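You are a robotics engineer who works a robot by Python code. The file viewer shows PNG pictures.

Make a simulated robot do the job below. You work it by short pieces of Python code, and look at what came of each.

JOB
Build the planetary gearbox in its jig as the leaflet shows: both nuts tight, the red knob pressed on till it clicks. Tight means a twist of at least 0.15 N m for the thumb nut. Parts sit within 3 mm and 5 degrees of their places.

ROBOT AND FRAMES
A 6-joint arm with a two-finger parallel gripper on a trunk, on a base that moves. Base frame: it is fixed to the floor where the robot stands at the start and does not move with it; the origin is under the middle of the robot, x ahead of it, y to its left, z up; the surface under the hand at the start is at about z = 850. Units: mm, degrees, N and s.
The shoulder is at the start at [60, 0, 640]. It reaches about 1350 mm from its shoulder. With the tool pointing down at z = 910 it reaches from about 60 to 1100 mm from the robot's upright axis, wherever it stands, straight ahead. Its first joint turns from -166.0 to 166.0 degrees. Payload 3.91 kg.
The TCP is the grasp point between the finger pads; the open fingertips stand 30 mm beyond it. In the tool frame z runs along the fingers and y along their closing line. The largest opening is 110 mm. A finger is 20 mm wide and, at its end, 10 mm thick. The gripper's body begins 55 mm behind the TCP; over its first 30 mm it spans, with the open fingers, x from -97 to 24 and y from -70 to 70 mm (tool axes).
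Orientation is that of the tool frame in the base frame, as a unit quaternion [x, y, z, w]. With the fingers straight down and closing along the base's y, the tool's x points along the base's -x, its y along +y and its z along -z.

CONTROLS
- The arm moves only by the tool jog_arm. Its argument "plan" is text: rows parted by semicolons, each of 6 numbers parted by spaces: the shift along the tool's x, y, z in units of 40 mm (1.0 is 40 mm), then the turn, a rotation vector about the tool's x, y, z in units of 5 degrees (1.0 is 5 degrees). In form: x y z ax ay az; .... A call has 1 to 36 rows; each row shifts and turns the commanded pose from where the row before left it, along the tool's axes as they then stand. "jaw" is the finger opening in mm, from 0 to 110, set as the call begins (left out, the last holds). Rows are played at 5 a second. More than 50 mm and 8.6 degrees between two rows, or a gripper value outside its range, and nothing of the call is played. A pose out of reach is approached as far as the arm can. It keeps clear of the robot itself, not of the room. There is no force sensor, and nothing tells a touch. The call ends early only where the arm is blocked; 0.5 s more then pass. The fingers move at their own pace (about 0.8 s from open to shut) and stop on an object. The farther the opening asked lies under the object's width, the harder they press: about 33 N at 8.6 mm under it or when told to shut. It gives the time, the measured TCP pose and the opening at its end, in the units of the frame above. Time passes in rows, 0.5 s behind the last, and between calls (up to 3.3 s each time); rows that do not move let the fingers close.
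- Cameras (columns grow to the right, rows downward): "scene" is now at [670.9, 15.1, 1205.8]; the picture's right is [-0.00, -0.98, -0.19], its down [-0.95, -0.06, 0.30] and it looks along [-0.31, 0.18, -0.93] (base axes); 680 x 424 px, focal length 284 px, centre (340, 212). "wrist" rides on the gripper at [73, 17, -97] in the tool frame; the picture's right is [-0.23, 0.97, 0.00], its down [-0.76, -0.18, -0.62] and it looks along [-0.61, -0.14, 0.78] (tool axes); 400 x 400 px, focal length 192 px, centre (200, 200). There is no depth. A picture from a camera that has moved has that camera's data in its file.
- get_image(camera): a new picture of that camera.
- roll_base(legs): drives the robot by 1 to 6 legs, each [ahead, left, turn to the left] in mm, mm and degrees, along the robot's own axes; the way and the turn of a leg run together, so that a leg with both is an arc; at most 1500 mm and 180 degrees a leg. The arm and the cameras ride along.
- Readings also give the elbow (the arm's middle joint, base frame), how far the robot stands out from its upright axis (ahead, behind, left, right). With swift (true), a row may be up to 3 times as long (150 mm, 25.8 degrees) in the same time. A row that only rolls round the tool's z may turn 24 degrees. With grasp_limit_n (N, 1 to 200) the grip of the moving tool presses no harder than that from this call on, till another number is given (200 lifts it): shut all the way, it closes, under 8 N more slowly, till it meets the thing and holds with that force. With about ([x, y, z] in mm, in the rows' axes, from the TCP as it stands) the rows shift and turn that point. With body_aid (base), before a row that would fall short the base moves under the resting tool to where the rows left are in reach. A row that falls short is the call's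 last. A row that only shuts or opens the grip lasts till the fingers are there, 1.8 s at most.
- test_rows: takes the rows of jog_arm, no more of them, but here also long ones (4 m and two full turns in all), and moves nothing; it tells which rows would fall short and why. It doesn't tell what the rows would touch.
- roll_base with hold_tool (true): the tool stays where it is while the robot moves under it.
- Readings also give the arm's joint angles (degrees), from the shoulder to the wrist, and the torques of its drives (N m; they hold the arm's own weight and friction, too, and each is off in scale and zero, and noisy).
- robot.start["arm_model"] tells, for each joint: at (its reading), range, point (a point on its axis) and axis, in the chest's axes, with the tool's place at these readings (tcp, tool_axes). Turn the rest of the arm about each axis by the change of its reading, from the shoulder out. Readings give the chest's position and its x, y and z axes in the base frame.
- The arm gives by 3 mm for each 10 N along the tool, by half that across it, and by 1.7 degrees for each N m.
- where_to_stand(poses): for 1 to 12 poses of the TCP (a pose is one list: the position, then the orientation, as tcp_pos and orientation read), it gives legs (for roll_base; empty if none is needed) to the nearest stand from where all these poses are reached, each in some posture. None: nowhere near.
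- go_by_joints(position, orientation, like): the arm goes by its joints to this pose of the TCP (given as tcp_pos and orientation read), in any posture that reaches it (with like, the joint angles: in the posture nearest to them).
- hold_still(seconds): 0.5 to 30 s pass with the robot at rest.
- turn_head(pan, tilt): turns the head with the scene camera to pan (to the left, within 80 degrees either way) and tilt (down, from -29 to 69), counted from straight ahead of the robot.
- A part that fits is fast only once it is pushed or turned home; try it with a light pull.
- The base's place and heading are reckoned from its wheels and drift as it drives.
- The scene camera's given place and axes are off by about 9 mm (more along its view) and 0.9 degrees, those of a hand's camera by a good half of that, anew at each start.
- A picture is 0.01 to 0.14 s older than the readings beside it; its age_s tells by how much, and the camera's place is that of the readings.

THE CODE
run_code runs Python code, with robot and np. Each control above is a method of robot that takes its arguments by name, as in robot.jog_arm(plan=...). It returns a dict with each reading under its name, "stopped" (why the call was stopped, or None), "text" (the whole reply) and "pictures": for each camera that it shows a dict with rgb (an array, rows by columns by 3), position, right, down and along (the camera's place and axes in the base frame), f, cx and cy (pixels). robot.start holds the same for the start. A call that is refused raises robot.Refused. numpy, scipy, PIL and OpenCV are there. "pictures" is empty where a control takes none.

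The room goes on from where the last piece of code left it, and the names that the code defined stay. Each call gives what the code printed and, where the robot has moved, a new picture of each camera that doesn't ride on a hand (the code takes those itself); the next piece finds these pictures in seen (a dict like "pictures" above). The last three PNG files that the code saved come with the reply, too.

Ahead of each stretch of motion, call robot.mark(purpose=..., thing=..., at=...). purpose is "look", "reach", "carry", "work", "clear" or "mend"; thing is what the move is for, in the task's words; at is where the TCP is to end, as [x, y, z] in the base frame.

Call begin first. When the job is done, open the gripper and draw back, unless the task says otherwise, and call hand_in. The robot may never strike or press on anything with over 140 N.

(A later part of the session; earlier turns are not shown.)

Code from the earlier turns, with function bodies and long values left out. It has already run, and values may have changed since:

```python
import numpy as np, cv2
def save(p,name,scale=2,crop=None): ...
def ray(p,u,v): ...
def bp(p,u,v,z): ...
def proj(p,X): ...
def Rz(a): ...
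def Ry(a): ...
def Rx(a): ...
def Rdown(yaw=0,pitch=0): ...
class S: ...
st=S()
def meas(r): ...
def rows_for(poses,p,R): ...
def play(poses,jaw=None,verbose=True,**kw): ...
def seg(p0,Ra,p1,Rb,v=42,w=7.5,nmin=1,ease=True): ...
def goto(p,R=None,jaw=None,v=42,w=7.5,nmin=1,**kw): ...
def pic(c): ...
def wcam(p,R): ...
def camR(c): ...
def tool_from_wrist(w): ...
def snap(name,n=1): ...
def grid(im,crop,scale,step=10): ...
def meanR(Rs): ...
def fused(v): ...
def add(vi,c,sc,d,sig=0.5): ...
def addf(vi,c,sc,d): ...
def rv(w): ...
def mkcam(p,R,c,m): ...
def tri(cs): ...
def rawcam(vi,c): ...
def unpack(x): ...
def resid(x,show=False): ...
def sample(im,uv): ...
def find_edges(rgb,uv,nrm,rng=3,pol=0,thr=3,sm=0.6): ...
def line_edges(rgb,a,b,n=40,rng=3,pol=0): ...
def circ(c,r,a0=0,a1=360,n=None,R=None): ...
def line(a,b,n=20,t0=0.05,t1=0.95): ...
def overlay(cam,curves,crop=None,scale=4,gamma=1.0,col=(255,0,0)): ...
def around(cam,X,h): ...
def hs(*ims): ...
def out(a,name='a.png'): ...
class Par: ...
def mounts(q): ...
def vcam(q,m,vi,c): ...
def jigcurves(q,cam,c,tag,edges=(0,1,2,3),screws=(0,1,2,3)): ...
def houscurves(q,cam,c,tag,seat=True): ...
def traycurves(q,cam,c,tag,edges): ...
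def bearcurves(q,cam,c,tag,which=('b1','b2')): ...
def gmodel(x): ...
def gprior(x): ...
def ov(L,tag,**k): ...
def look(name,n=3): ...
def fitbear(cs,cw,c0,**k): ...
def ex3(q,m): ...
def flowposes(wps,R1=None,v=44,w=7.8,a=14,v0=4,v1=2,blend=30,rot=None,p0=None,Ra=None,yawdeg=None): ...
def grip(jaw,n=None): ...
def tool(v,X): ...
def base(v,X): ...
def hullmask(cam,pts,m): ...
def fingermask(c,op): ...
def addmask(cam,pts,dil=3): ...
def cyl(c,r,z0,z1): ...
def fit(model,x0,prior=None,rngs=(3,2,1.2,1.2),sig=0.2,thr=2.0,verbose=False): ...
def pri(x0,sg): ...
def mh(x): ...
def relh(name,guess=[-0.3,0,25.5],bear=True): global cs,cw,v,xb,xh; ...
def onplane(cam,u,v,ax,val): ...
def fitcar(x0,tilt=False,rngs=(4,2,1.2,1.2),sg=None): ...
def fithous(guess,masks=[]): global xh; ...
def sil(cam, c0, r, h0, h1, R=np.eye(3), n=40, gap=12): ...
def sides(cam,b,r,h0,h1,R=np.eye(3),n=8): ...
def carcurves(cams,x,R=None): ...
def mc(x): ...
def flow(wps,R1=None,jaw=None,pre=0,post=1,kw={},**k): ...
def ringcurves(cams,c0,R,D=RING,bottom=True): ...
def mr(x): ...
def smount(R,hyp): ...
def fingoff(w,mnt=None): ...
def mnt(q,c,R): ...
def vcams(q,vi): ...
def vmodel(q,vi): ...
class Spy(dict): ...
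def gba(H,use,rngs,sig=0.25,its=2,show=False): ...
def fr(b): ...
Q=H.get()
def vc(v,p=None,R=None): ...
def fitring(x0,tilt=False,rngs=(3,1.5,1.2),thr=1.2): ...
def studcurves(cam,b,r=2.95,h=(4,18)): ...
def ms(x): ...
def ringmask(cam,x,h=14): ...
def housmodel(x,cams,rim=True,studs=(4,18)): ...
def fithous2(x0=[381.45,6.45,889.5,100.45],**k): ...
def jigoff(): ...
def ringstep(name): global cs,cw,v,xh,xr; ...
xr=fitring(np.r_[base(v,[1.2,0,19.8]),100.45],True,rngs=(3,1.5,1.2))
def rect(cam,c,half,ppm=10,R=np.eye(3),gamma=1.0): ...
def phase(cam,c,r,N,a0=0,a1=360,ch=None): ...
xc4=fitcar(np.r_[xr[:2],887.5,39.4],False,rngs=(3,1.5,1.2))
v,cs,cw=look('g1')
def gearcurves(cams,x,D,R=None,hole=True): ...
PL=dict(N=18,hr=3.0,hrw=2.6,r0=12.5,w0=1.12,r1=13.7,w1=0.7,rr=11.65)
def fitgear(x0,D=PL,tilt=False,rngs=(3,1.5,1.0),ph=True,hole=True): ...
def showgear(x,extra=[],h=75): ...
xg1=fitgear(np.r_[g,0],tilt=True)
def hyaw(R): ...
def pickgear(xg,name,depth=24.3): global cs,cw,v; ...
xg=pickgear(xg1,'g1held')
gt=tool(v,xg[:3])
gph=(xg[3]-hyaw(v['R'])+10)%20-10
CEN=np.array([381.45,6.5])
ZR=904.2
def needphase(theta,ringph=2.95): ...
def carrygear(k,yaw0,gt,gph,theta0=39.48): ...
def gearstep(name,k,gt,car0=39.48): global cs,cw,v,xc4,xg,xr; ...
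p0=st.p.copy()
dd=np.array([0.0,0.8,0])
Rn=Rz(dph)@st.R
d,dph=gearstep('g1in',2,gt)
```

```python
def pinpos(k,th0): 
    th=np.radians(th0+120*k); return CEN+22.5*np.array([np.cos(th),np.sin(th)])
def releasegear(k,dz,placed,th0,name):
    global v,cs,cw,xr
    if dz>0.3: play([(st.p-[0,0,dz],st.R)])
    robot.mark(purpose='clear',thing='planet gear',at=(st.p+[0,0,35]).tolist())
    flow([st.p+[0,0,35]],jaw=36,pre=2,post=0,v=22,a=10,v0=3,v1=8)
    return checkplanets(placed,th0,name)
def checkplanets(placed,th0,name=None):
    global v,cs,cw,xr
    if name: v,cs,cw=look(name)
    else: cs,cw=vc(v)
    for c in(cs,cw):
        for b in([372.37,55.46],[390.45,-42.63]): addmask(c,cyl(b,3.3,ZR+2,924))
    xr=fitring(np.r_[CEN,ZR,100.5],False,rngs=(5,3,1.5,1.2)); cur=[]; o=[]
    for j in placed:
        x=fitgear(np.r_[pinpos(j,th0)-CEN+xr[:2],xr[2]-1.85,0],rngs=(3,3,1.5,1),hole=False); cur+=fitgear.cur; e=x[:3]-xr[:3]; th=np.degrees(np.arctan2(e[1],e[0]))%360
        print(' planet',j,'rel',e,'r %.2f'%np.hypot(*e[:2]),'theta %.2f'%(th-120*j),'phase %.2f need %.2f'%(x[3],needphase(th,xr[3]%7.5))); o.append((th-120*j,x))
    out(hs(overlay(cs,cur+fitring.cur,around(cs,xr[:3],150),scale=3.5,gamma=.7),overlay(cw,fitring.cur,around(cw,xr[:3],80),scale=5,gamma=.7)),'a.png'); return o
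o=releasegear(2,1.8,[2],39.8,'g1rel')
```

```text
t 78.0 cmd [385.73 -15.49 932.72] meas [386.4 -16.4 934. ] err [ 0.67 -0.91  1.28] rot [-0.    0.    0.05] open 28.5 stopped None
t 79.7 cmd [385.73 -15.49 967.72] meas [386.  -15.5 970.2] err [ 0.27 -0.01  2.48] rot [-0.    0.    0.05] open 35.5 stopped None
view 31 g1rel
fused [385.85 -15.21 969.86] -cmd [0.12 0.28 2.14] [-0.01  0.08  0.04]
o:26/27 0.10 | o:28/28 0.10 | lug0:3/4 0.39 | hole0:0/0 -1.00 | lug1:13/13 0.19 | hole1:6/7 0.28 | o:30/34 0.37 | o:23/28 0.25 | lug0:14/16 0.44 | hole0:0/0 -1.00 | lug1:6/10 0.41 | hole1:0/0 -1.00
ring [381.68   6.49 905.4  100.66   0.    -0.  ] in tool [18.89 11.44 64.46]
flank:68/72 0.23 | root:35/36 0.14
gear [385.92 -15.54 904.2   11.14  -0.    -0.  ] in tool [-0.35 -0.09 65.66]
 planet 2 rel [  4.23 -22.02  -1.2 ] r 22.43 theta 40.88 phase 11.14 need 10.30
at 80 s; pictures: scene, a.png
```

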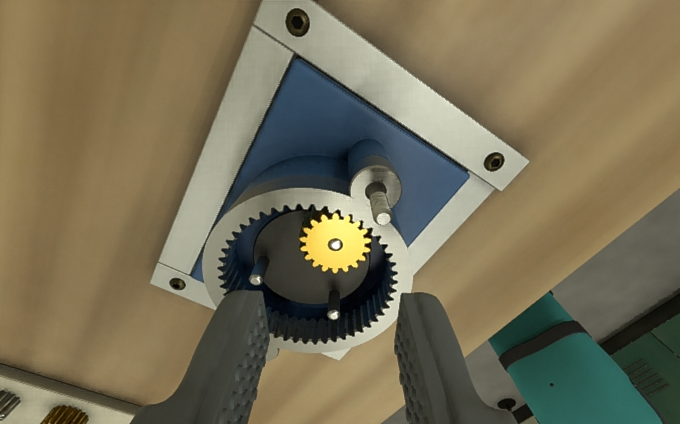

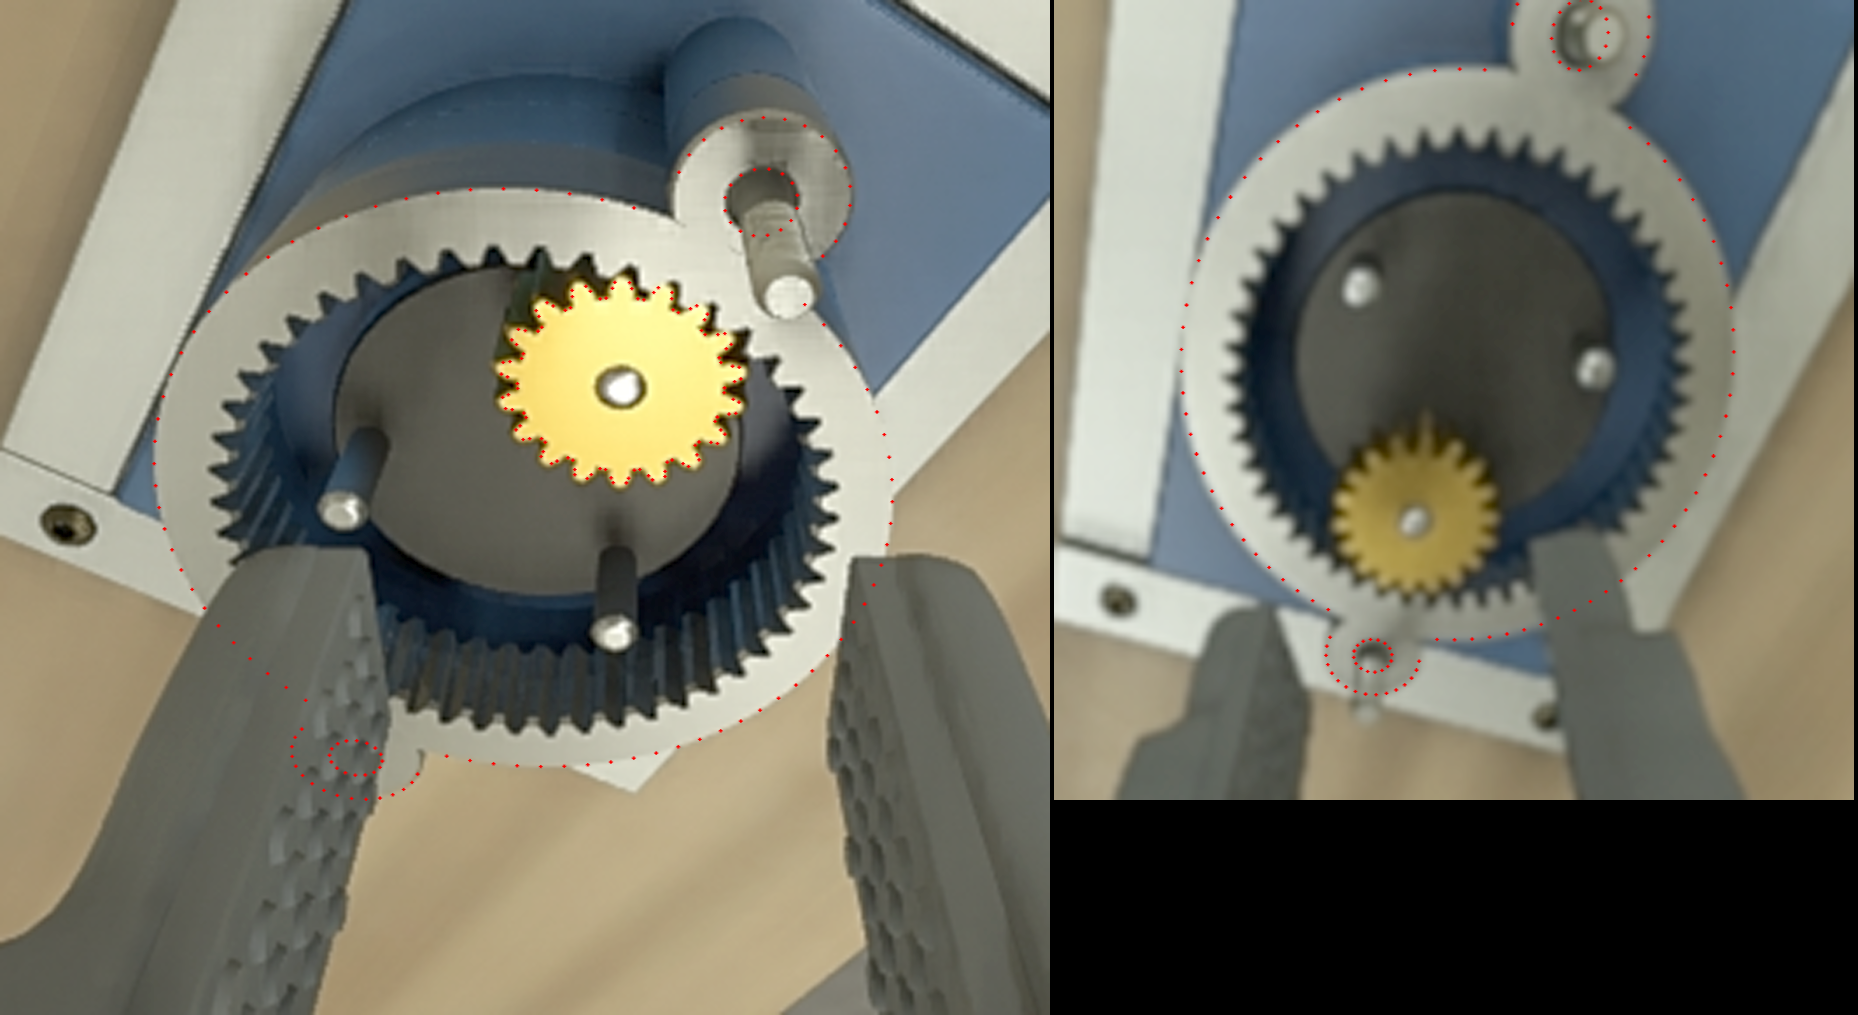

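```python
x0=np.r_[xr[:2],xr[2]-16.4,40.3]
for c in(cs,cw): addmask(c,cyl(o[0][1],15,xr[2]-1.5,xr[2]-16)); ringmask(c,xr,0.1)
xc4=fit(lambda x:[l for l in carcurves((cs,cw),x) if l[3]!='top'],x0,pri(x0,[.3,.3,.3,3]),rngs=(4,2,1.2),verbose=True,thr=1.2); print('carrier',xc4,xc4[:3]-xr[:3])
def reachgear(n,yaw):
    global v,cs,cw
    g=Q[n]; tp=np.array([g[0]+0.3,g[1]-0.5,919.])
    robot.mark(purpose='reach',thing='planet gear',at=[g[0],g[1],899])
    flow([[st.p[0]+3,st.p[1]+15,980],[tp[0],tp[1],975],tp],Rdown(yaw),jaw=40,blend=[12,45],v0=8)
    v,cs,cw=look(n); x=fitgear(np.r_[g,0],tilt=True); showgear(x); print('phase to hand',(x[3]-hyaw(v['R'])+10)%20-10); return x
xg2=reachgear('g2',-27.7)
assert np.linalg.norm(tool(v,xg2[:3])[:2])<3
xg=pickgear(xg2,'g2held'); gt=tool(v,xg[:3]); gph=(xg[3]-hyaw(v['R'])+10)%20-10; print(gt,gph)
```

```text
sil:28/33 0.08 | sil:0/0 -1.00 | pin0:7/8 0.22 | pin0:7/8 0.29 | pin1:8/8 0.14 | pin1:7/7 0.09 | pin2:0/0 -1.00 | pin2:0/0 -1.00 | sil:22/24 0.26 | sil:17/17 0.18
carrier [381.7    6.96 888.69  41.04] [  0.01   0.47 -16.71]
t 82.4 cmd [419.79 292.72 919.  ] meas [418.5 292.6 920.1] err [-1.29 -0.12  1.1 ] rot [-0.36 -0.03 -0.07] open 40.5 stopped None
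view 32 g2
fused [418.78 292.33 919.79] -cmd [-1.01 -0.39  0.79] [-0.31  0.    0.  ]
hole:20/20 0.05 | flank:72/72 0.21 | root:36/36 0.11 | hole:18/20 0.24
gear [419.08 292.7  873.98  12.4    0.04  -0.11] in tool [ 0.01  0.69 45.81]
phase to hand 0.09493156933158531
t 83.6 cmd [420.1  293.09 897.49] meas [418.1 293.  899.7] err [-2.   -0.09  2.21] rot [-0.28 -0.17 -0.07] open 40.5 stopped None
t 84.2 cmd [420.1  293.09 897.49] meas [418.3 292.5 899.5] err [-1.8  -0.59  2.01] rot [ 0.06 -0.25  0.04] open 28.3 stopped None
view 33 g2held
fused [419.68 293.53 899.07] -cmd [-0.42  0.44  1.59] [ 0.15 -0.18  0.  ]
hole:20/20 0.10 | flank:51/56 0.24 | root:36/36 0.07 | hole:11/20 0.45
gear [419.44 293.77 874.57  12.49   0.17  -0.08] in tool [ 0.36  0.01 24.5 ]
[ 0.36  0.01 24.5 ] 0.18999393084060046
at 84 s; pictures: scene, a.png
```

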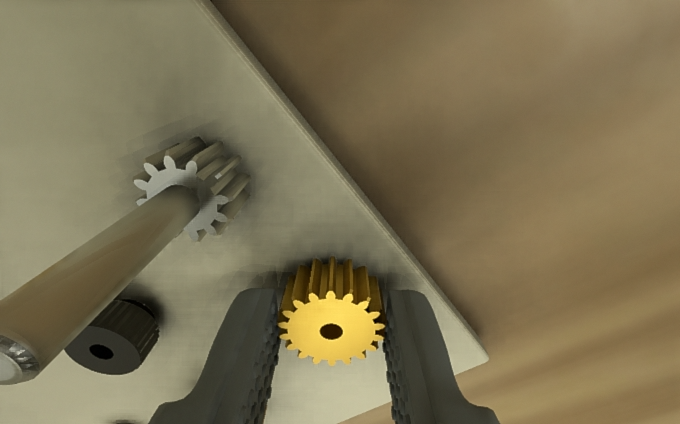

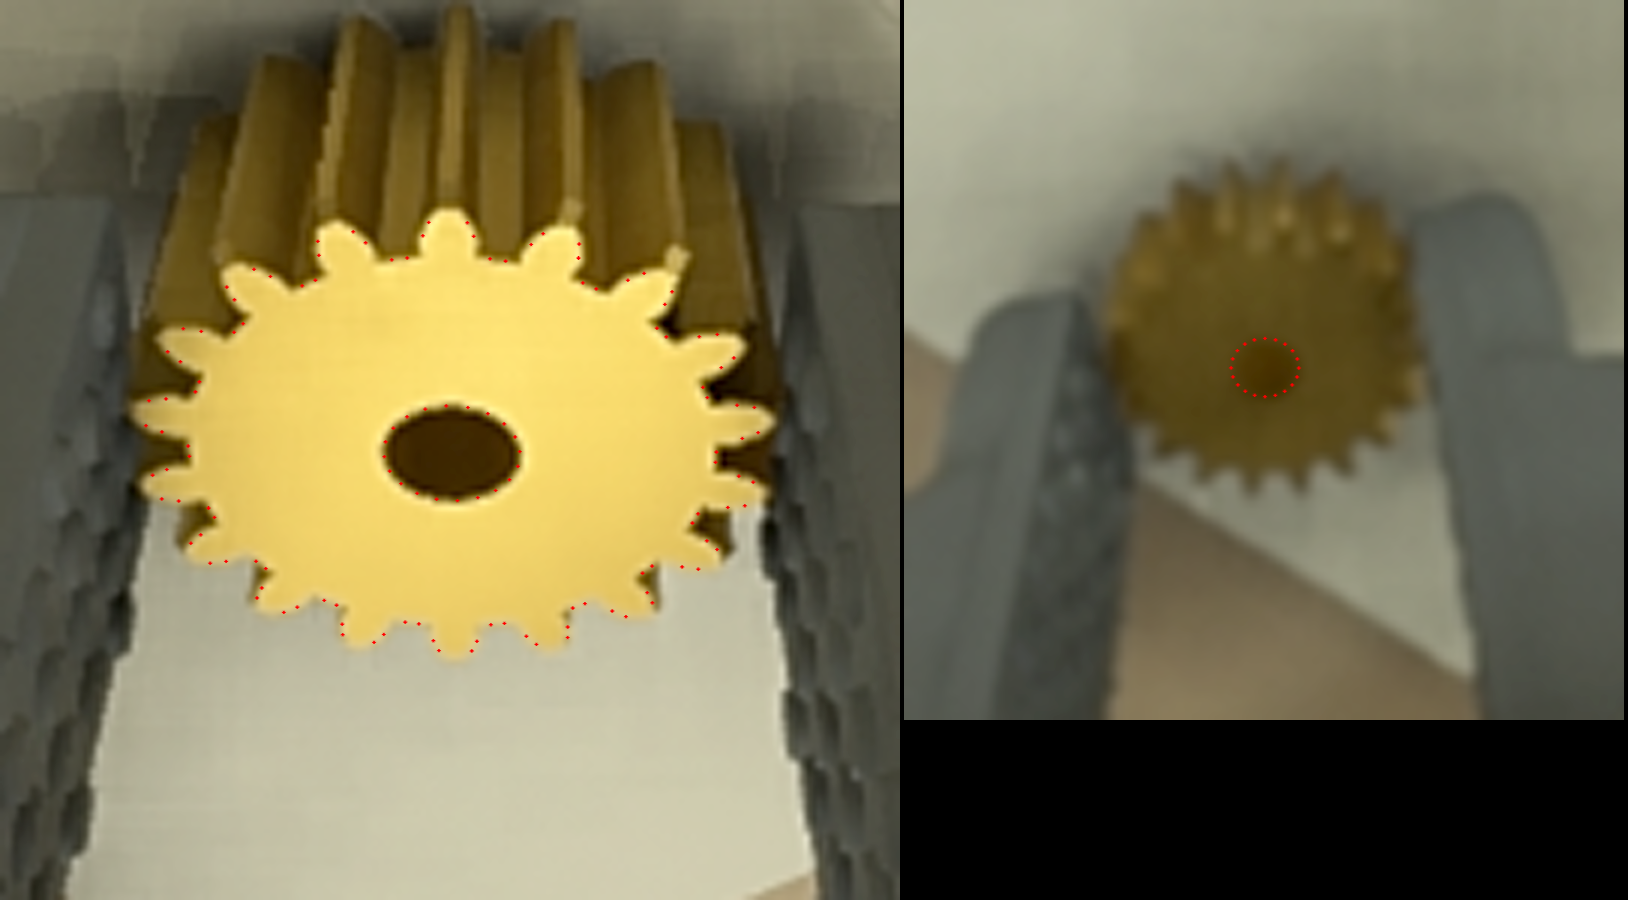

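```python
def gearstep(name,k,gt,car0,placed):
    global v,cs,cw,xg,xr,xc4
    v,cs,cw=look(name); print(st.last['joint torques'])
    xg=fitgear(np.r_[base(v,gt),0],tilt=True); gcur=fitgear.cur
    for c in(cs,cw):
        addmask(c,cyl(xg,15,xg[2],xg[2]-14))
        for b in([372.37,55.46],[390.45,-42.63]): addmask(c,cyl(b,3.3,ZR+2,924))
    xr=fitring(np.r_[CEN,ZR,100.5],False,rngs=(5,3,1.5,1.2)); jo=jigoff()
    x0=np.r_[xr[:2],xr[2]-1.5,car0]
    def mk(x):
        L=[]
        for j in range(3):
            if j==k: continue
            c0=x[:3]+Rz(x[3]+120*j)@[22.5,0,0]
            if j in placed:
                L+=gearcurves((cs,),np.r_[c0,x[4+placed.index(j)]],PL,hole=False); L.append((cw,circ(c0,2.5,n=14),0,'pw'))
            else:
                L+=[(cs,cu,0,'pin') for cu in sides(cs,c0,2.88,-10,-2)]+[(cw,circ(c0-[0,0,0.8],2.8,n=14),0,'pw')]
        return L
    x0=np.r_[x0,[needphase(car0)]*len(placed)]
    xc4=fit(mk,x0,pri(x0,[.2,.2,.2,3]+[3]*len(placed)),rngs=(3,2,1.2),verbose=True,thr=1.2); print('carrier',xc4,xc4[:3]-xr[:3])
    th=xc4[3]+120*k; pin=xc4[:2]+22.5*np.array([np.cos(np.radians(th)),np.sin(np.radians(th))])
    Rg=rv([xg[4],xg[5],0]); bot=xg[:3]-14*Rg[:,2]
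    dph=(needphase(th,2.95)-xg[3]+10)%20-10
    print('pin-gear',pin-bot[:2],'bottom over ring',bot[2]-xr[2],'dphase',dph)
    L=mk(xc4)
    out(hs(overlay(cs,gcur+fitring.cur+[l[1] for l in L if l[0] is cs],(130,110,550,424),scale=2.8,gamma=.7),overlay(cw,fitring.cur+[l[1] for l in L if l[0] is cw],(110,65,290,250),scale=4,gamma=.7)),'a.png')
    return np.r_[pin-bot[:2],bot[2]-xr[2]],dph
carrygear(1,-30,gt,gph,40.9)
d,dph=gearstep('g2over',1,gt,40.9,[2])
```

```text
yaw -30.48999393084064 [360.49  13.68 944.9 ]
t 87.3 cmd [360.49  13.68 944.9 ] meas [359.8  13.6 945.8] err [-0.69 -0.08  0.9 ] rot [ 0.11 -0.03  0.21] open 28.3 stopped None
view 34 g2over
fused [359.89  14.13 945.91] -cmd [-0.6   0.46  1.01] [ 0.1  -0.06  0.23]
[-2.6, 4.46, 0.06, -22.79, 0.22, -0.19, -0.13]
hole:20/20 0.08 | flank:51/56 0.25 | root:36/36 0.12 | hole:20/20 0.11
gear [359.8   14.23 921.57   9.83   0.08   0.12] in tool [ 0.13 -0.01 24.34]
o:15/15 0.15 | o:35/36 0.11 | lug0:7/7 0.21 | hole0:6/9 0.36 | lug1:7/12 0.46 | hole1:8/9 0.28 | o:20/20 0.18 | o:17/17 0.10 | lug0:2/6 0.81 | hole0:0/0 -1.00 | lug1:4/4 0.15 | hole1:0/0 -1.00
ring [381.62   6.39 904.06 100.77  -0.    -0.  ] in tool [-22.66   4.21  41.87]
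ssc0:10/12 0.29 | ssc1:0/0 -1.00 | ssc2:12/12 0.14 | ssc3:0/0 -1.00 | wsc0:12/12 0.12 | wsc1:12/12 0.12 | wsc2:12/12 0.25 | wsc3:12/12 0.06
jig off [-0.01  0.08 -0.11  0.  ]
pin:6/7 0.15 | pin:8/8 0.08 | pw:0/0 -1.00 | flank:66/72 0.24 | root:35/36 0.27 | pw:4/10 0.59
carrier [381.47   6.91 902.38  40.65  11.29] [-0.15  0.53 -1.68]
pin-gear [0.47 0.12] bottom over ring 3.511469178665152 dphase 0.28785405541949594
at 87 s; pictures: scene, a.png
```

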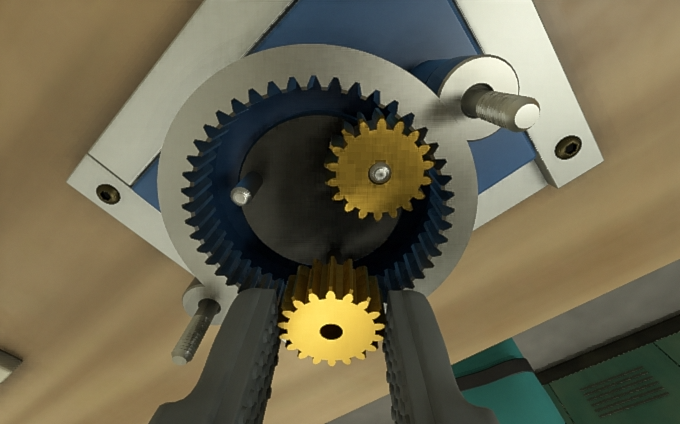

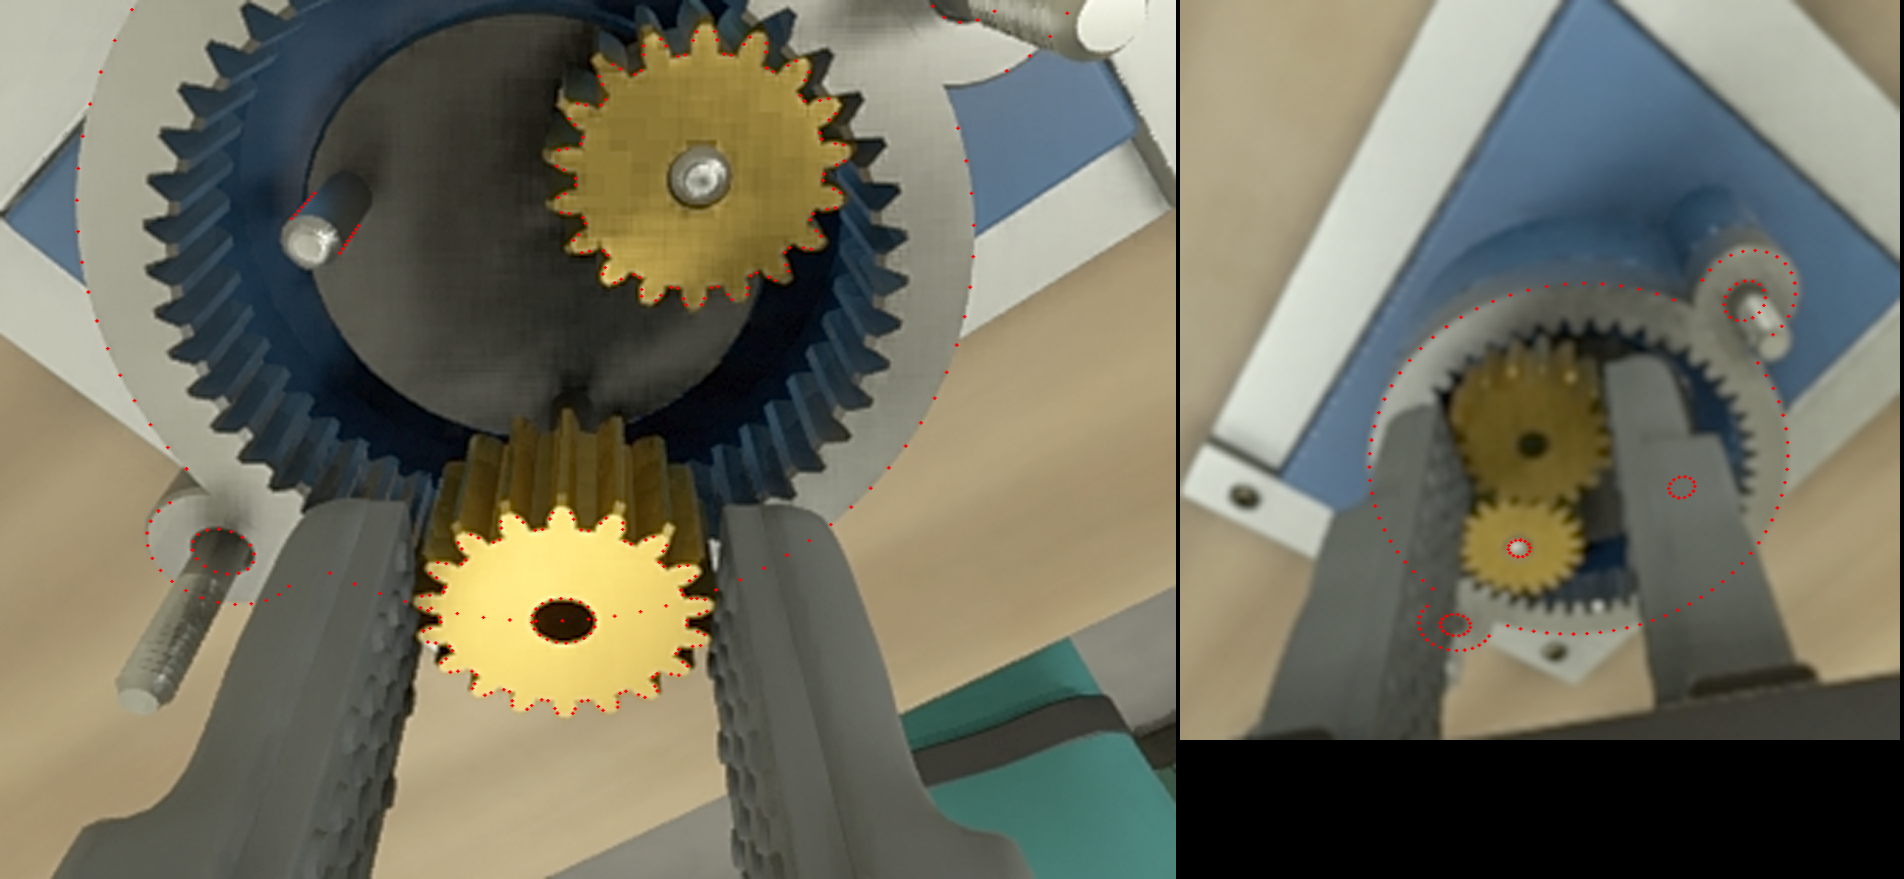

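```python
def insertgear(d,dph):
    p0=st.p.copy(); dd=np.r_[d[:2]*0.8,0]; Rn=Rz(dph)@st.R; Z=d[2]+8.3
    play([(p0+dd-[0,0,z],Rn) for z in(1,d[2]-0.7,d[2]+0.5,d[2]+2,d[2]+4,d[2]+6.3,Z,Z)])
insertgear(d,0.7)
d,dph=gearstep('g2in',1,gt,40.7,[2])
```

```text
t 89.1 cmd [360.87  13.77 933.09] meas [360.6  15.4 934.8] err [-0.27  1.63  1.71] rot [ 0.08 -0.14 -0.02] open 28.3 stopped None
view 35 g2in
fused [360.91  14.84 934.41] -cmd [0.04 1.06 1.32] [ 0.09 -0.1   0.02]
[-3.44, 4.3, 0.06, -21.82, 0.18, -0.18, -0.14]
hole:20/20 0.07 | flank:45/56 0.27 | root:36/36 0.11 | hole:20/20 0.23
gear [360.84  14.91 910.07  10.36   0.05   0.02] in tool [ 0.11 -0.02 24.35]
o:17/17 0.06 | o:36/36 0.14 | lug0:8/8 0.35 | hole0:3/9 0.64 | lug1:2/11 0.80 | hole1:6/9 0.36 | o:17/18 0.16 | o:14/16 0.10 | lug0:2/7 0.80 | hole0:0/2 0.67 | lug1:3/3 0.09 | hole1:0/0 -1.00
ring [381.76   7.23 903.89 100.5   -0.    -0.01] in tool [-21.85   3.72  30.55]
ssc0:9/12 0.26 | ssc1:0/0 -1.00 | ssc2:7/7 0.12 | ssc3:0/0 -1.00 | wsc0:12/12 0.08 | wsc1:12/12 0.10 | wsc2:12/12 0.19 | wsc3:12/12 0.06
jig off [ 0.23  0.69 -0.25 -0.01]
pin:6/8 0.11 | pin:7/7 0.07 | pw:0/0 -1.00 | flank:53/72 0.29 | root:35/36 0.20 | pw:3/9 0.63
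carrier [381.7    7.57 902.    40.45  11.19] [-0.06  0.34 -1.89]
pin-gear [-0.34  0.18] bottom over ring -7.8230287408089225 dphase 0.08916947519701957
at 89 s; pictures: scene, a.png
```

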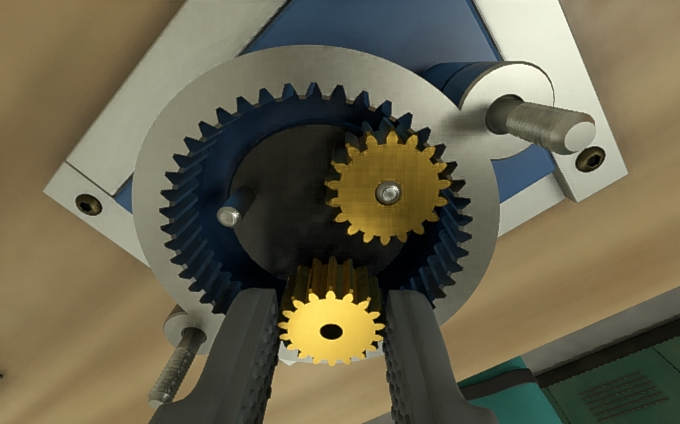

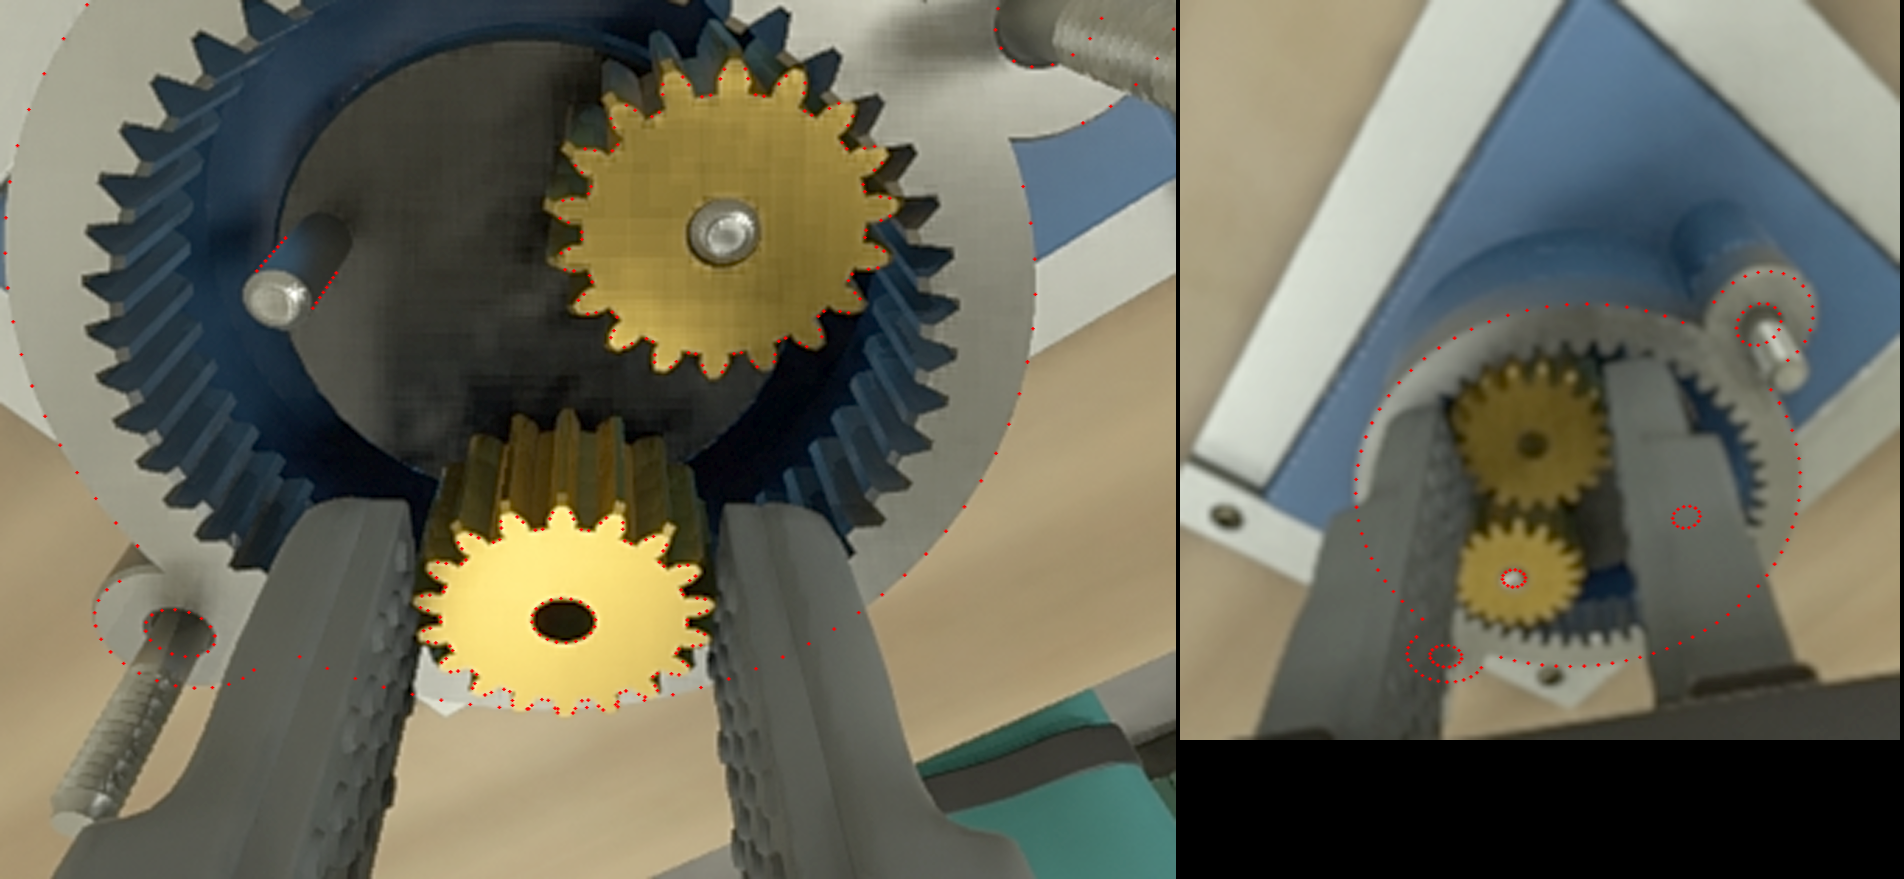

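```python
o=releasegear(1,0,[2,1],40.5,'g2rel')
```

```text
t 90.8 cmd [360.87  13.77 968.09] meas [359.8  12.8 969.2] err [-1.07 -0.97  1.11] rot [ 0.08 -0.14 -0.02] open 35.6 stopped None
view 36 g2rel
fused [359.96  14.21 969.54] -cmd [-0.91  0.44  1.45] [ 0.1  -0.12  0.02]
o:34/35 0.08 | o:34/35 0.19 | lug0:7/12 0.46 | hole0:2/2 0.04 | lug1:10/11 0.23 | hole1:6/6 0.21 | o:24/24 0.16 | o:15/18 0.18 | lug0:4/14 0.68 | hole0:0/0 -1.00 | lug1:3/3 0.11 | hole1:0/0 -1.00
ring [380.78   6.87 905.26 100.38  -0.    -0.  ] in tool [-21.65   3.84  64.31]
flank:68/72 0.23 | root:36/36 0.19
gear [384.89 -15.   903.53  11.06  -0.    -0.  ] in tool [-36.1  -13.09  66.02]
 planet 2 rel [  4.11 -21.87  -1.73] r 22.25 theta 40.63 phase 11.06 need 9.95
flank:66/72 0.28 | root:36/36 0.15
gear [360.55  14.   904.06  10.23   0.    -0.  ] in tool [-0.55 -0.06 65.48]
 planet 1 rel [-20.24   7.13  -1.2 ] r 21.46 theta 40.59 phase 10.23 need 10.02
at 91 s; pictures: scene, a.png
```

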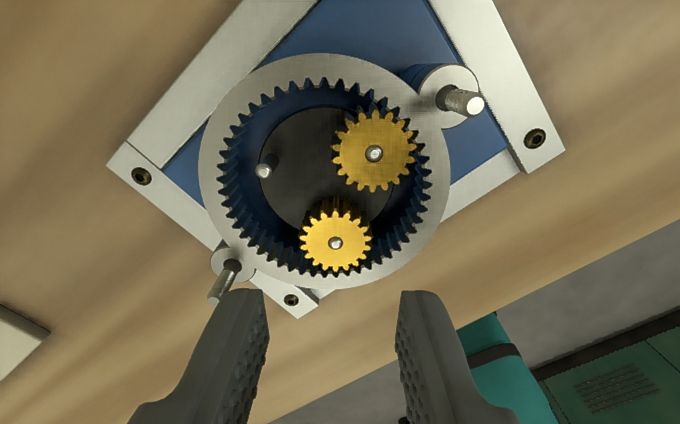

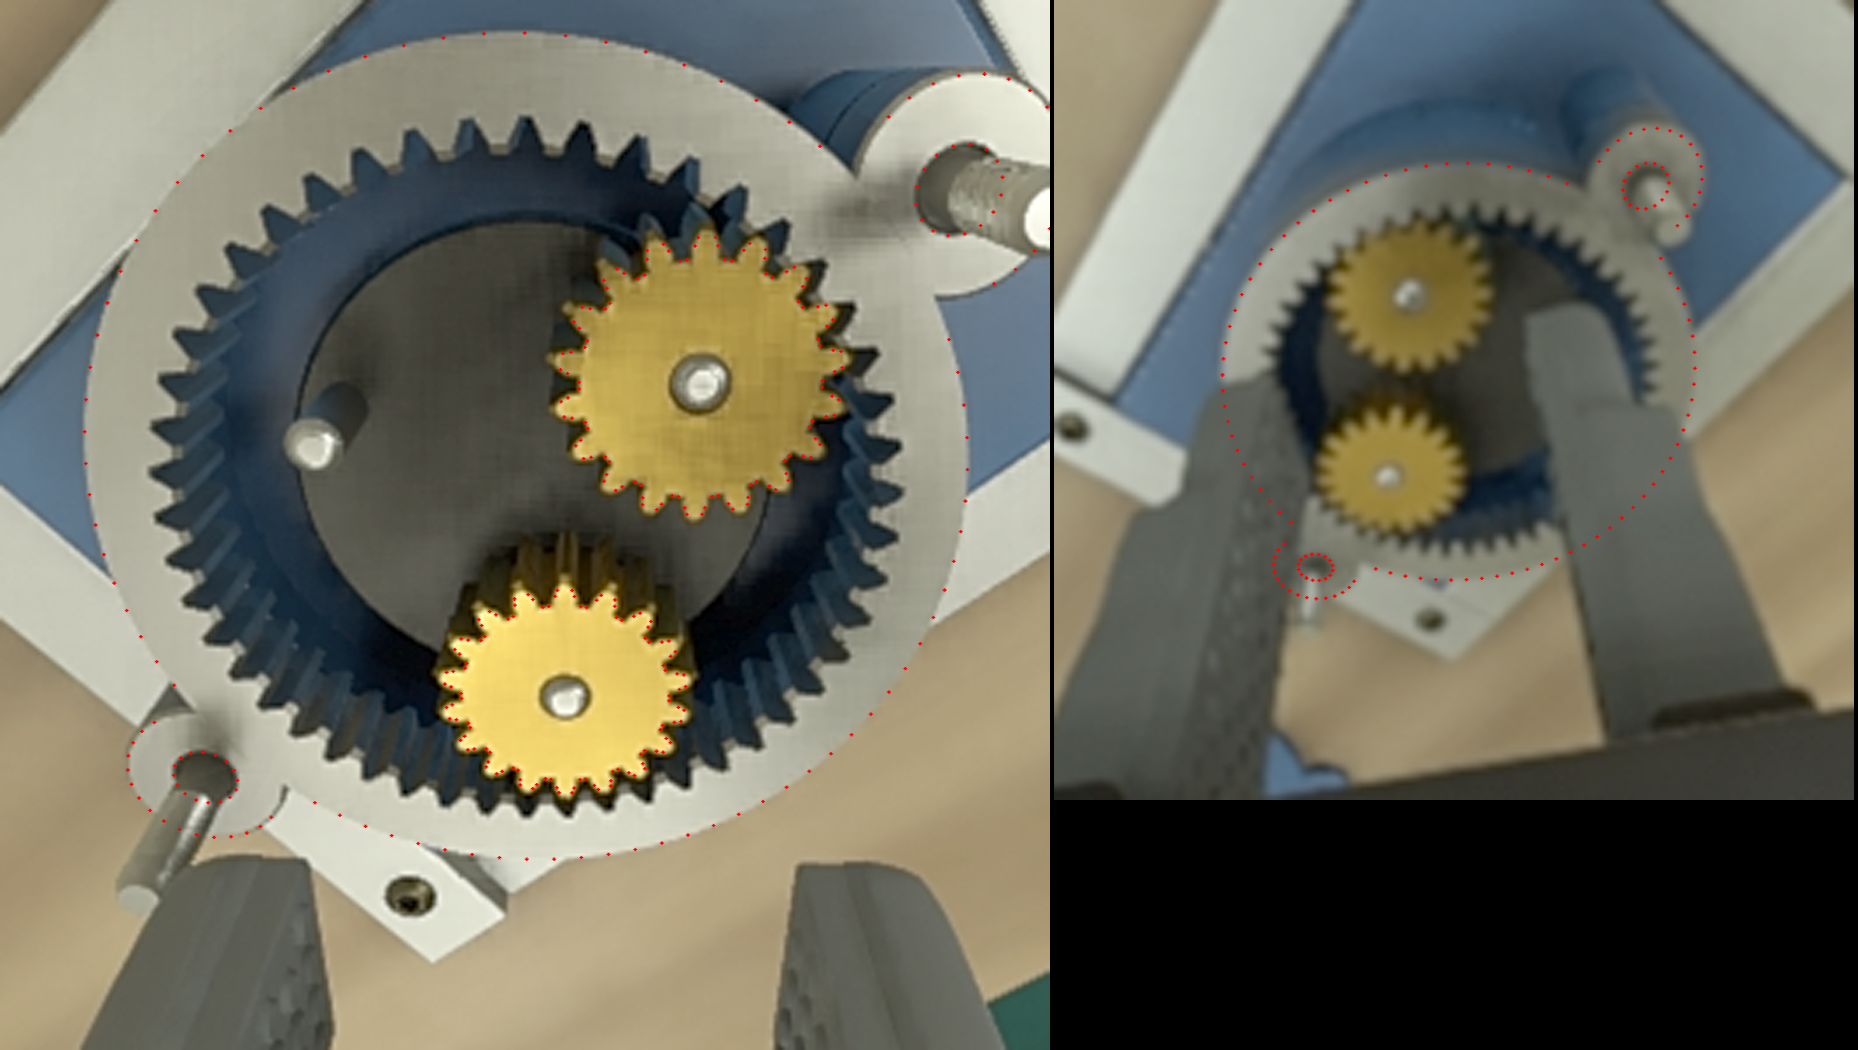

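```python
xg3=reachgear('g3',-26.5)
assert np.linalg.norm(tool(v,xg3[:3])[:2])<3
xg=pickgear(xg3,'g3held'); gt=tool(v,xg[:3]); gph=(xg[3]-hyaw(v['R'])+10)%20-10; print(gt,gph)
assert 27<st.last['opening']<30 and abs(gt[2]-24.4)<1.2
carrygear(0,-30,gt,gph,40.55)
d,dph=gearstep('g3over',0,gt,40.55,[2,1])
```

```text
t 94.4 cmd [389.11 356.47 919.  ] meas [389.1 357.1 921. ] err [-0.01  0.63  2.  ] rot [-0.05 -0.22  0.37] open 40.2 stopped None
view 37 g3
fused [389.28 356.89 921.  ] -cmd [0.18 0.42 2.  ] [-0.06 -0.2   0.32]
hole:20/20 0.08 | flank:71/72 0.19 | root:36/36 0.08 | hole:19/20 0.22
gear [389.06 356.71 874.84  13.47   0.1    0.15] in tool [ 0.28 -0.29 46.16]
phase to hand -0.34629927690731677
t 95.5 cmd [388.89 356.29 897.14] meas [388.2 354.7 898.1] err [-0.69 -1.59  0.96] rot [-0.05 -0.22  0.37] open 40.2 stopped None
t 96.0 cmd [388.89 356.29 897.14] meas [387.9 354.9 898.3] err [-0.99 -1.39  1.16] rot [-0.14 -0.09  0.37] open 28.5 stopped None
view 38 g3held
fused [388.53 355.71 898.21] -cmd [-0.36 -0.58  1.07] [-0.16 -0.08  0.31]
hole:20/20 0.08 | flank:51/56 0.23 | root:36/36 0.07 | hole:12/20 0.41
gear [387.91 355.92 874.23  13.55   0.17  -0.27] in tool [ 0.7  -0.04 23.98]
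[ 0.7  -0.04 23.98] -0.2605626128566456
yaw -29.45610405381001 [399.18  20.82 944.38]
t 100.1 cmd [399.18  20.82 944.38] meas [397.9  21.6 945.6] err [-1.28  0.78  1.22] rot [-0.    0.    0.12] open 28.5 stopped None
view 39 g3over
fused [398.53  21.69 945.41] -cmd [-0.65  0.87  1.04] [ 0.06 -0.01  0.08]
[-2.15, 0.97, 0.65, -22.79, 0.32, -0.25, -0.27]
hole:20/20 0.08 | flank:42/53 0.33 | root:36/36 0.10 | hole:17/20 0.14
gear [398.07  21.92 921.57  10.37   0.3    0.  ] in tool [ 0.51 -0.05 23.84]
o:23/23 0.09 | o:23/25 0.14 | lug0:3/3 0.40 | hole0:3/5 0.29 | lug1:9/11 0.22 | hole1:5/9 0.44 | o:33/36 0.24 | o:13/16 0.11 | lug0:7/14 0.49 | hole0:0/3 0.81 | lug1:4/4 0.31 | hole1:0/0 -1.00
ring [381.09   7.39 904.21 100.42  -0.01   0.02] in tool [  8.13 -21.06  41.19]
ssc0:12/12 0.19 | ssc1:0/0 -1.00 | ssc2:10/12 0.34 | ssc3:0/0 -1.00 | wsc0:12/12 0.14 | wsc1:0/0 -1.00 | wsc2:12/12 0.20 | wsc3:0/0 -1.00
jig off [-0.4   0.85  0.07  0.01]
flank:4/4 0.08 | root:1/1 0.41 | pw:7/11 0.34 | flank:58/62 0.21 | root:36/36 0.20 | pw:3/3 0.29
carrier [380.85   7.55 902.65  41.85  11.2    4.26] [-0.25  0.16 -1.56]
pin-gear [-0.46  0.57] bottom over ring 3.3655680136312185 dphase -2.2574702608533777
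at 100 s; pictures: scene, a.png
```

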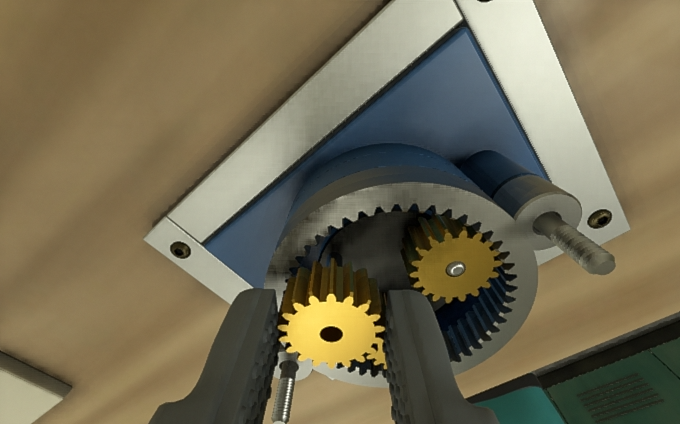

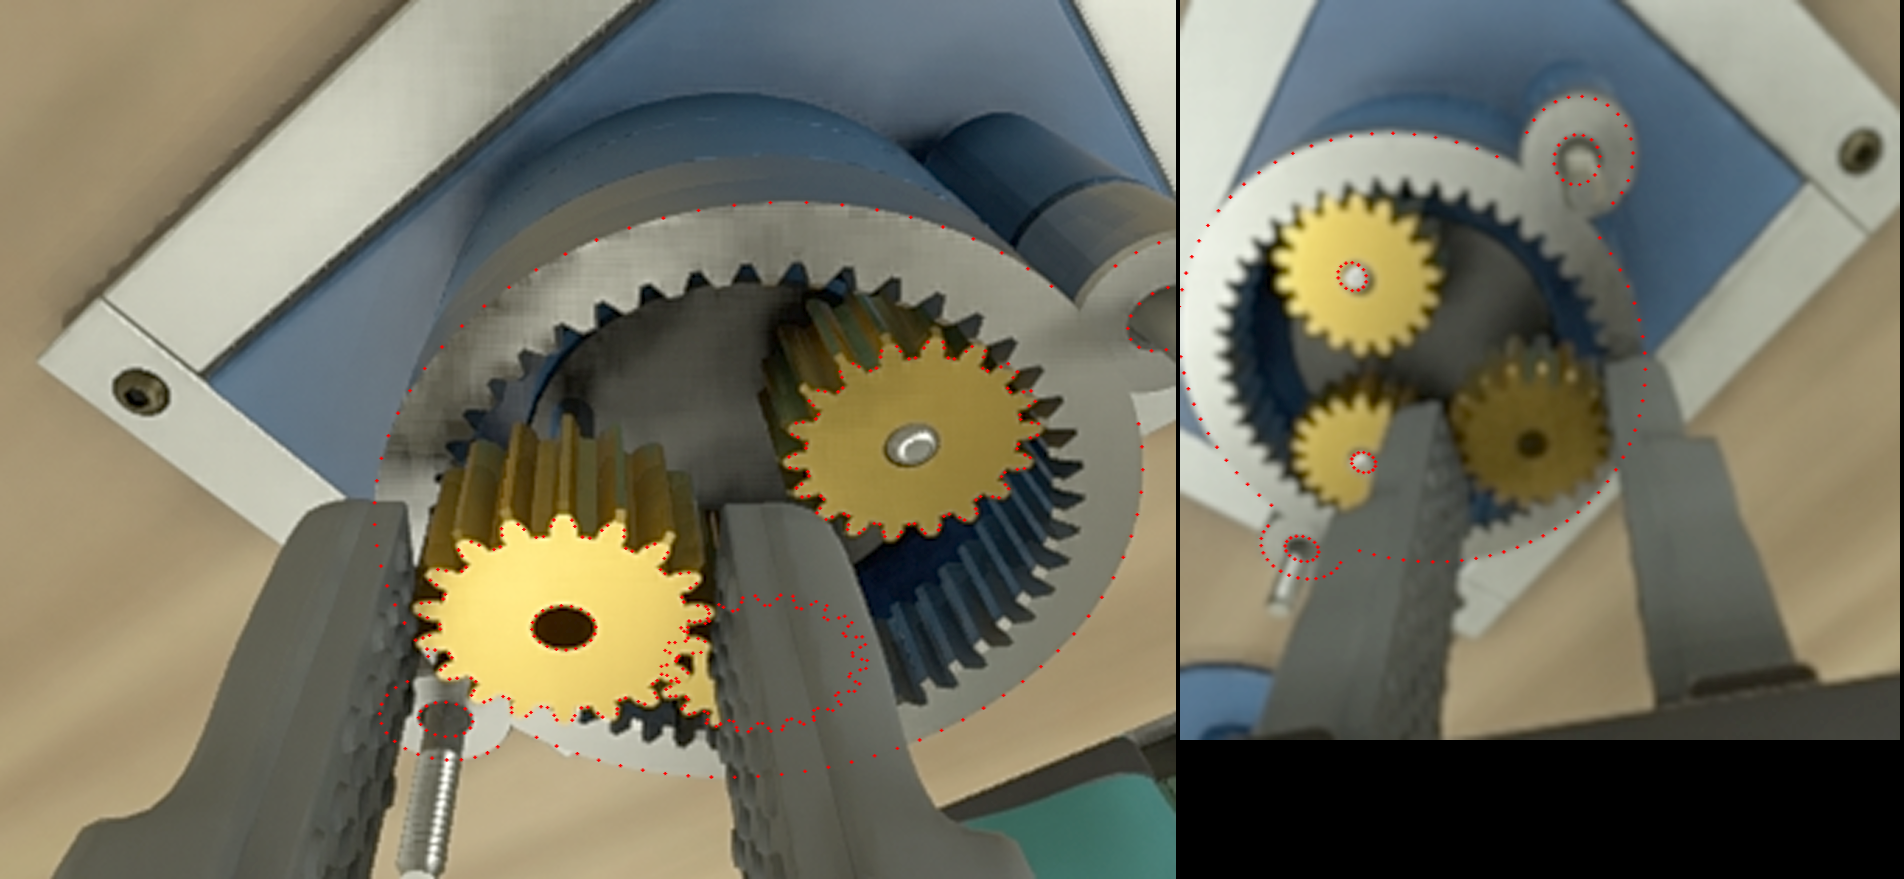

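```python
pin=xr[:2]+[-0.1,0.35]+22.5*np.array([np.cos(np.radians(40.5)),np.sin(np.radians(40.5))])
cs2=dict(cs); cs2['mask']=np.zeros_like(cs['mask'])
x0=np.r_[pin,xr[2]-15.8]
xp=fit(lambda x:[(cs2,circ(x,2.88,-30-75,-30+75,20),0,'foot')],x0,pri(x0,[1,1,.1]),rngs=(2,1.2),thr=0.8,verbose=True)
print(pin,xp,xg[:3],bp(cw,110+(1358-1180)/4,65+278/4,xr[2]-1.5)-xr[:3])
out(overlay(cs,[circ(xp,2.88,n=24)],(305,230,365,280),scale=12,gamma=0.5),'b.png')
dd=np.r_[(pin+xp[:2])/2-xg[:2]-[0,0.07],d[2]]; print(dd)
assert np.linalg.norm(dd[:2])<0.9
insertgear(dd,0.0)
d,dph=gearstep('g3in',0,gt,40.55,[2,1])
```

```text
foot:15/17 0.06
[398.1   22.35] [398.09  22.15 888.4 ] [398.07  21.92 921.57] [-20.8    7.76  -1.5 ]
[0.03 0.26 3.37]
t 101.9 cmd [399.2   21.02 932.71] meas [399.1  20.8 933.4] err [-0.1  -0.22  0.69] rot [0.03 0.11 0.12] open 28.5 stopped None
view 40 g3in
fused [399.33  20.92 933.98] -cmd [ 0.13 -0.1   1.27] [0.05 0.05 0.09]
[-2.54, 0.77, 0.13, -21.35, 0.25, -0.13, -0.02]
hole:20/20 0.10 | flank:41/56 0.32 | root:36/36 0.11 | hole:18/20 0.21
gear [398.81  21.17 910.13  10.06   0.49   0.29] in tool [ 0.54 -0.04 23.85]
o:22/23 0.14 | o:22/23 0.12 | lug0:0/3 0.66 | hole0:5/7 0.34 | lug1:9/11 0.14 | hole1:5/10 0.58 | o:34/35 0.27 | o:14/14 0.14 | lug0:7/14 0.51 | hole0:0/0 -1.00 | lug1:4/5 0.44 | hole1:0/0 -1.00
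ring [381.75   6.88 903.88 100.44  -0.01   0.04] in tool [  8.37 -20.88  30.11]
ssc0:12/12 0.30 | ssc1:0/0 -1.00 | ssc2:5/8 0.19 | ssc3:2/4 0.47 | wsc0:12/12 0.06 | wsc1:0/0 -1.00 | wsc2:12/12 0.13 | wsc3:0/0 -1.00
jig off [ 0.13  0.26 -0.18  0.04]
flank:15/20 0.26 | root:4/9 0.67 | pw:4/6 0.35 | flank:49/56 0.31 | root:28/28 0.09 | pw:0/0 -1.00
carrier [381.62   7.13 901.84  40.46  11.14   8.64] [-0.12  0.25 -2.04]
pin-gear [0.   0.44] bottom over ring -7.743182886508862 dphase 0.3650806570345111
at 102 s; pictures: scene, b.png, a.png
```

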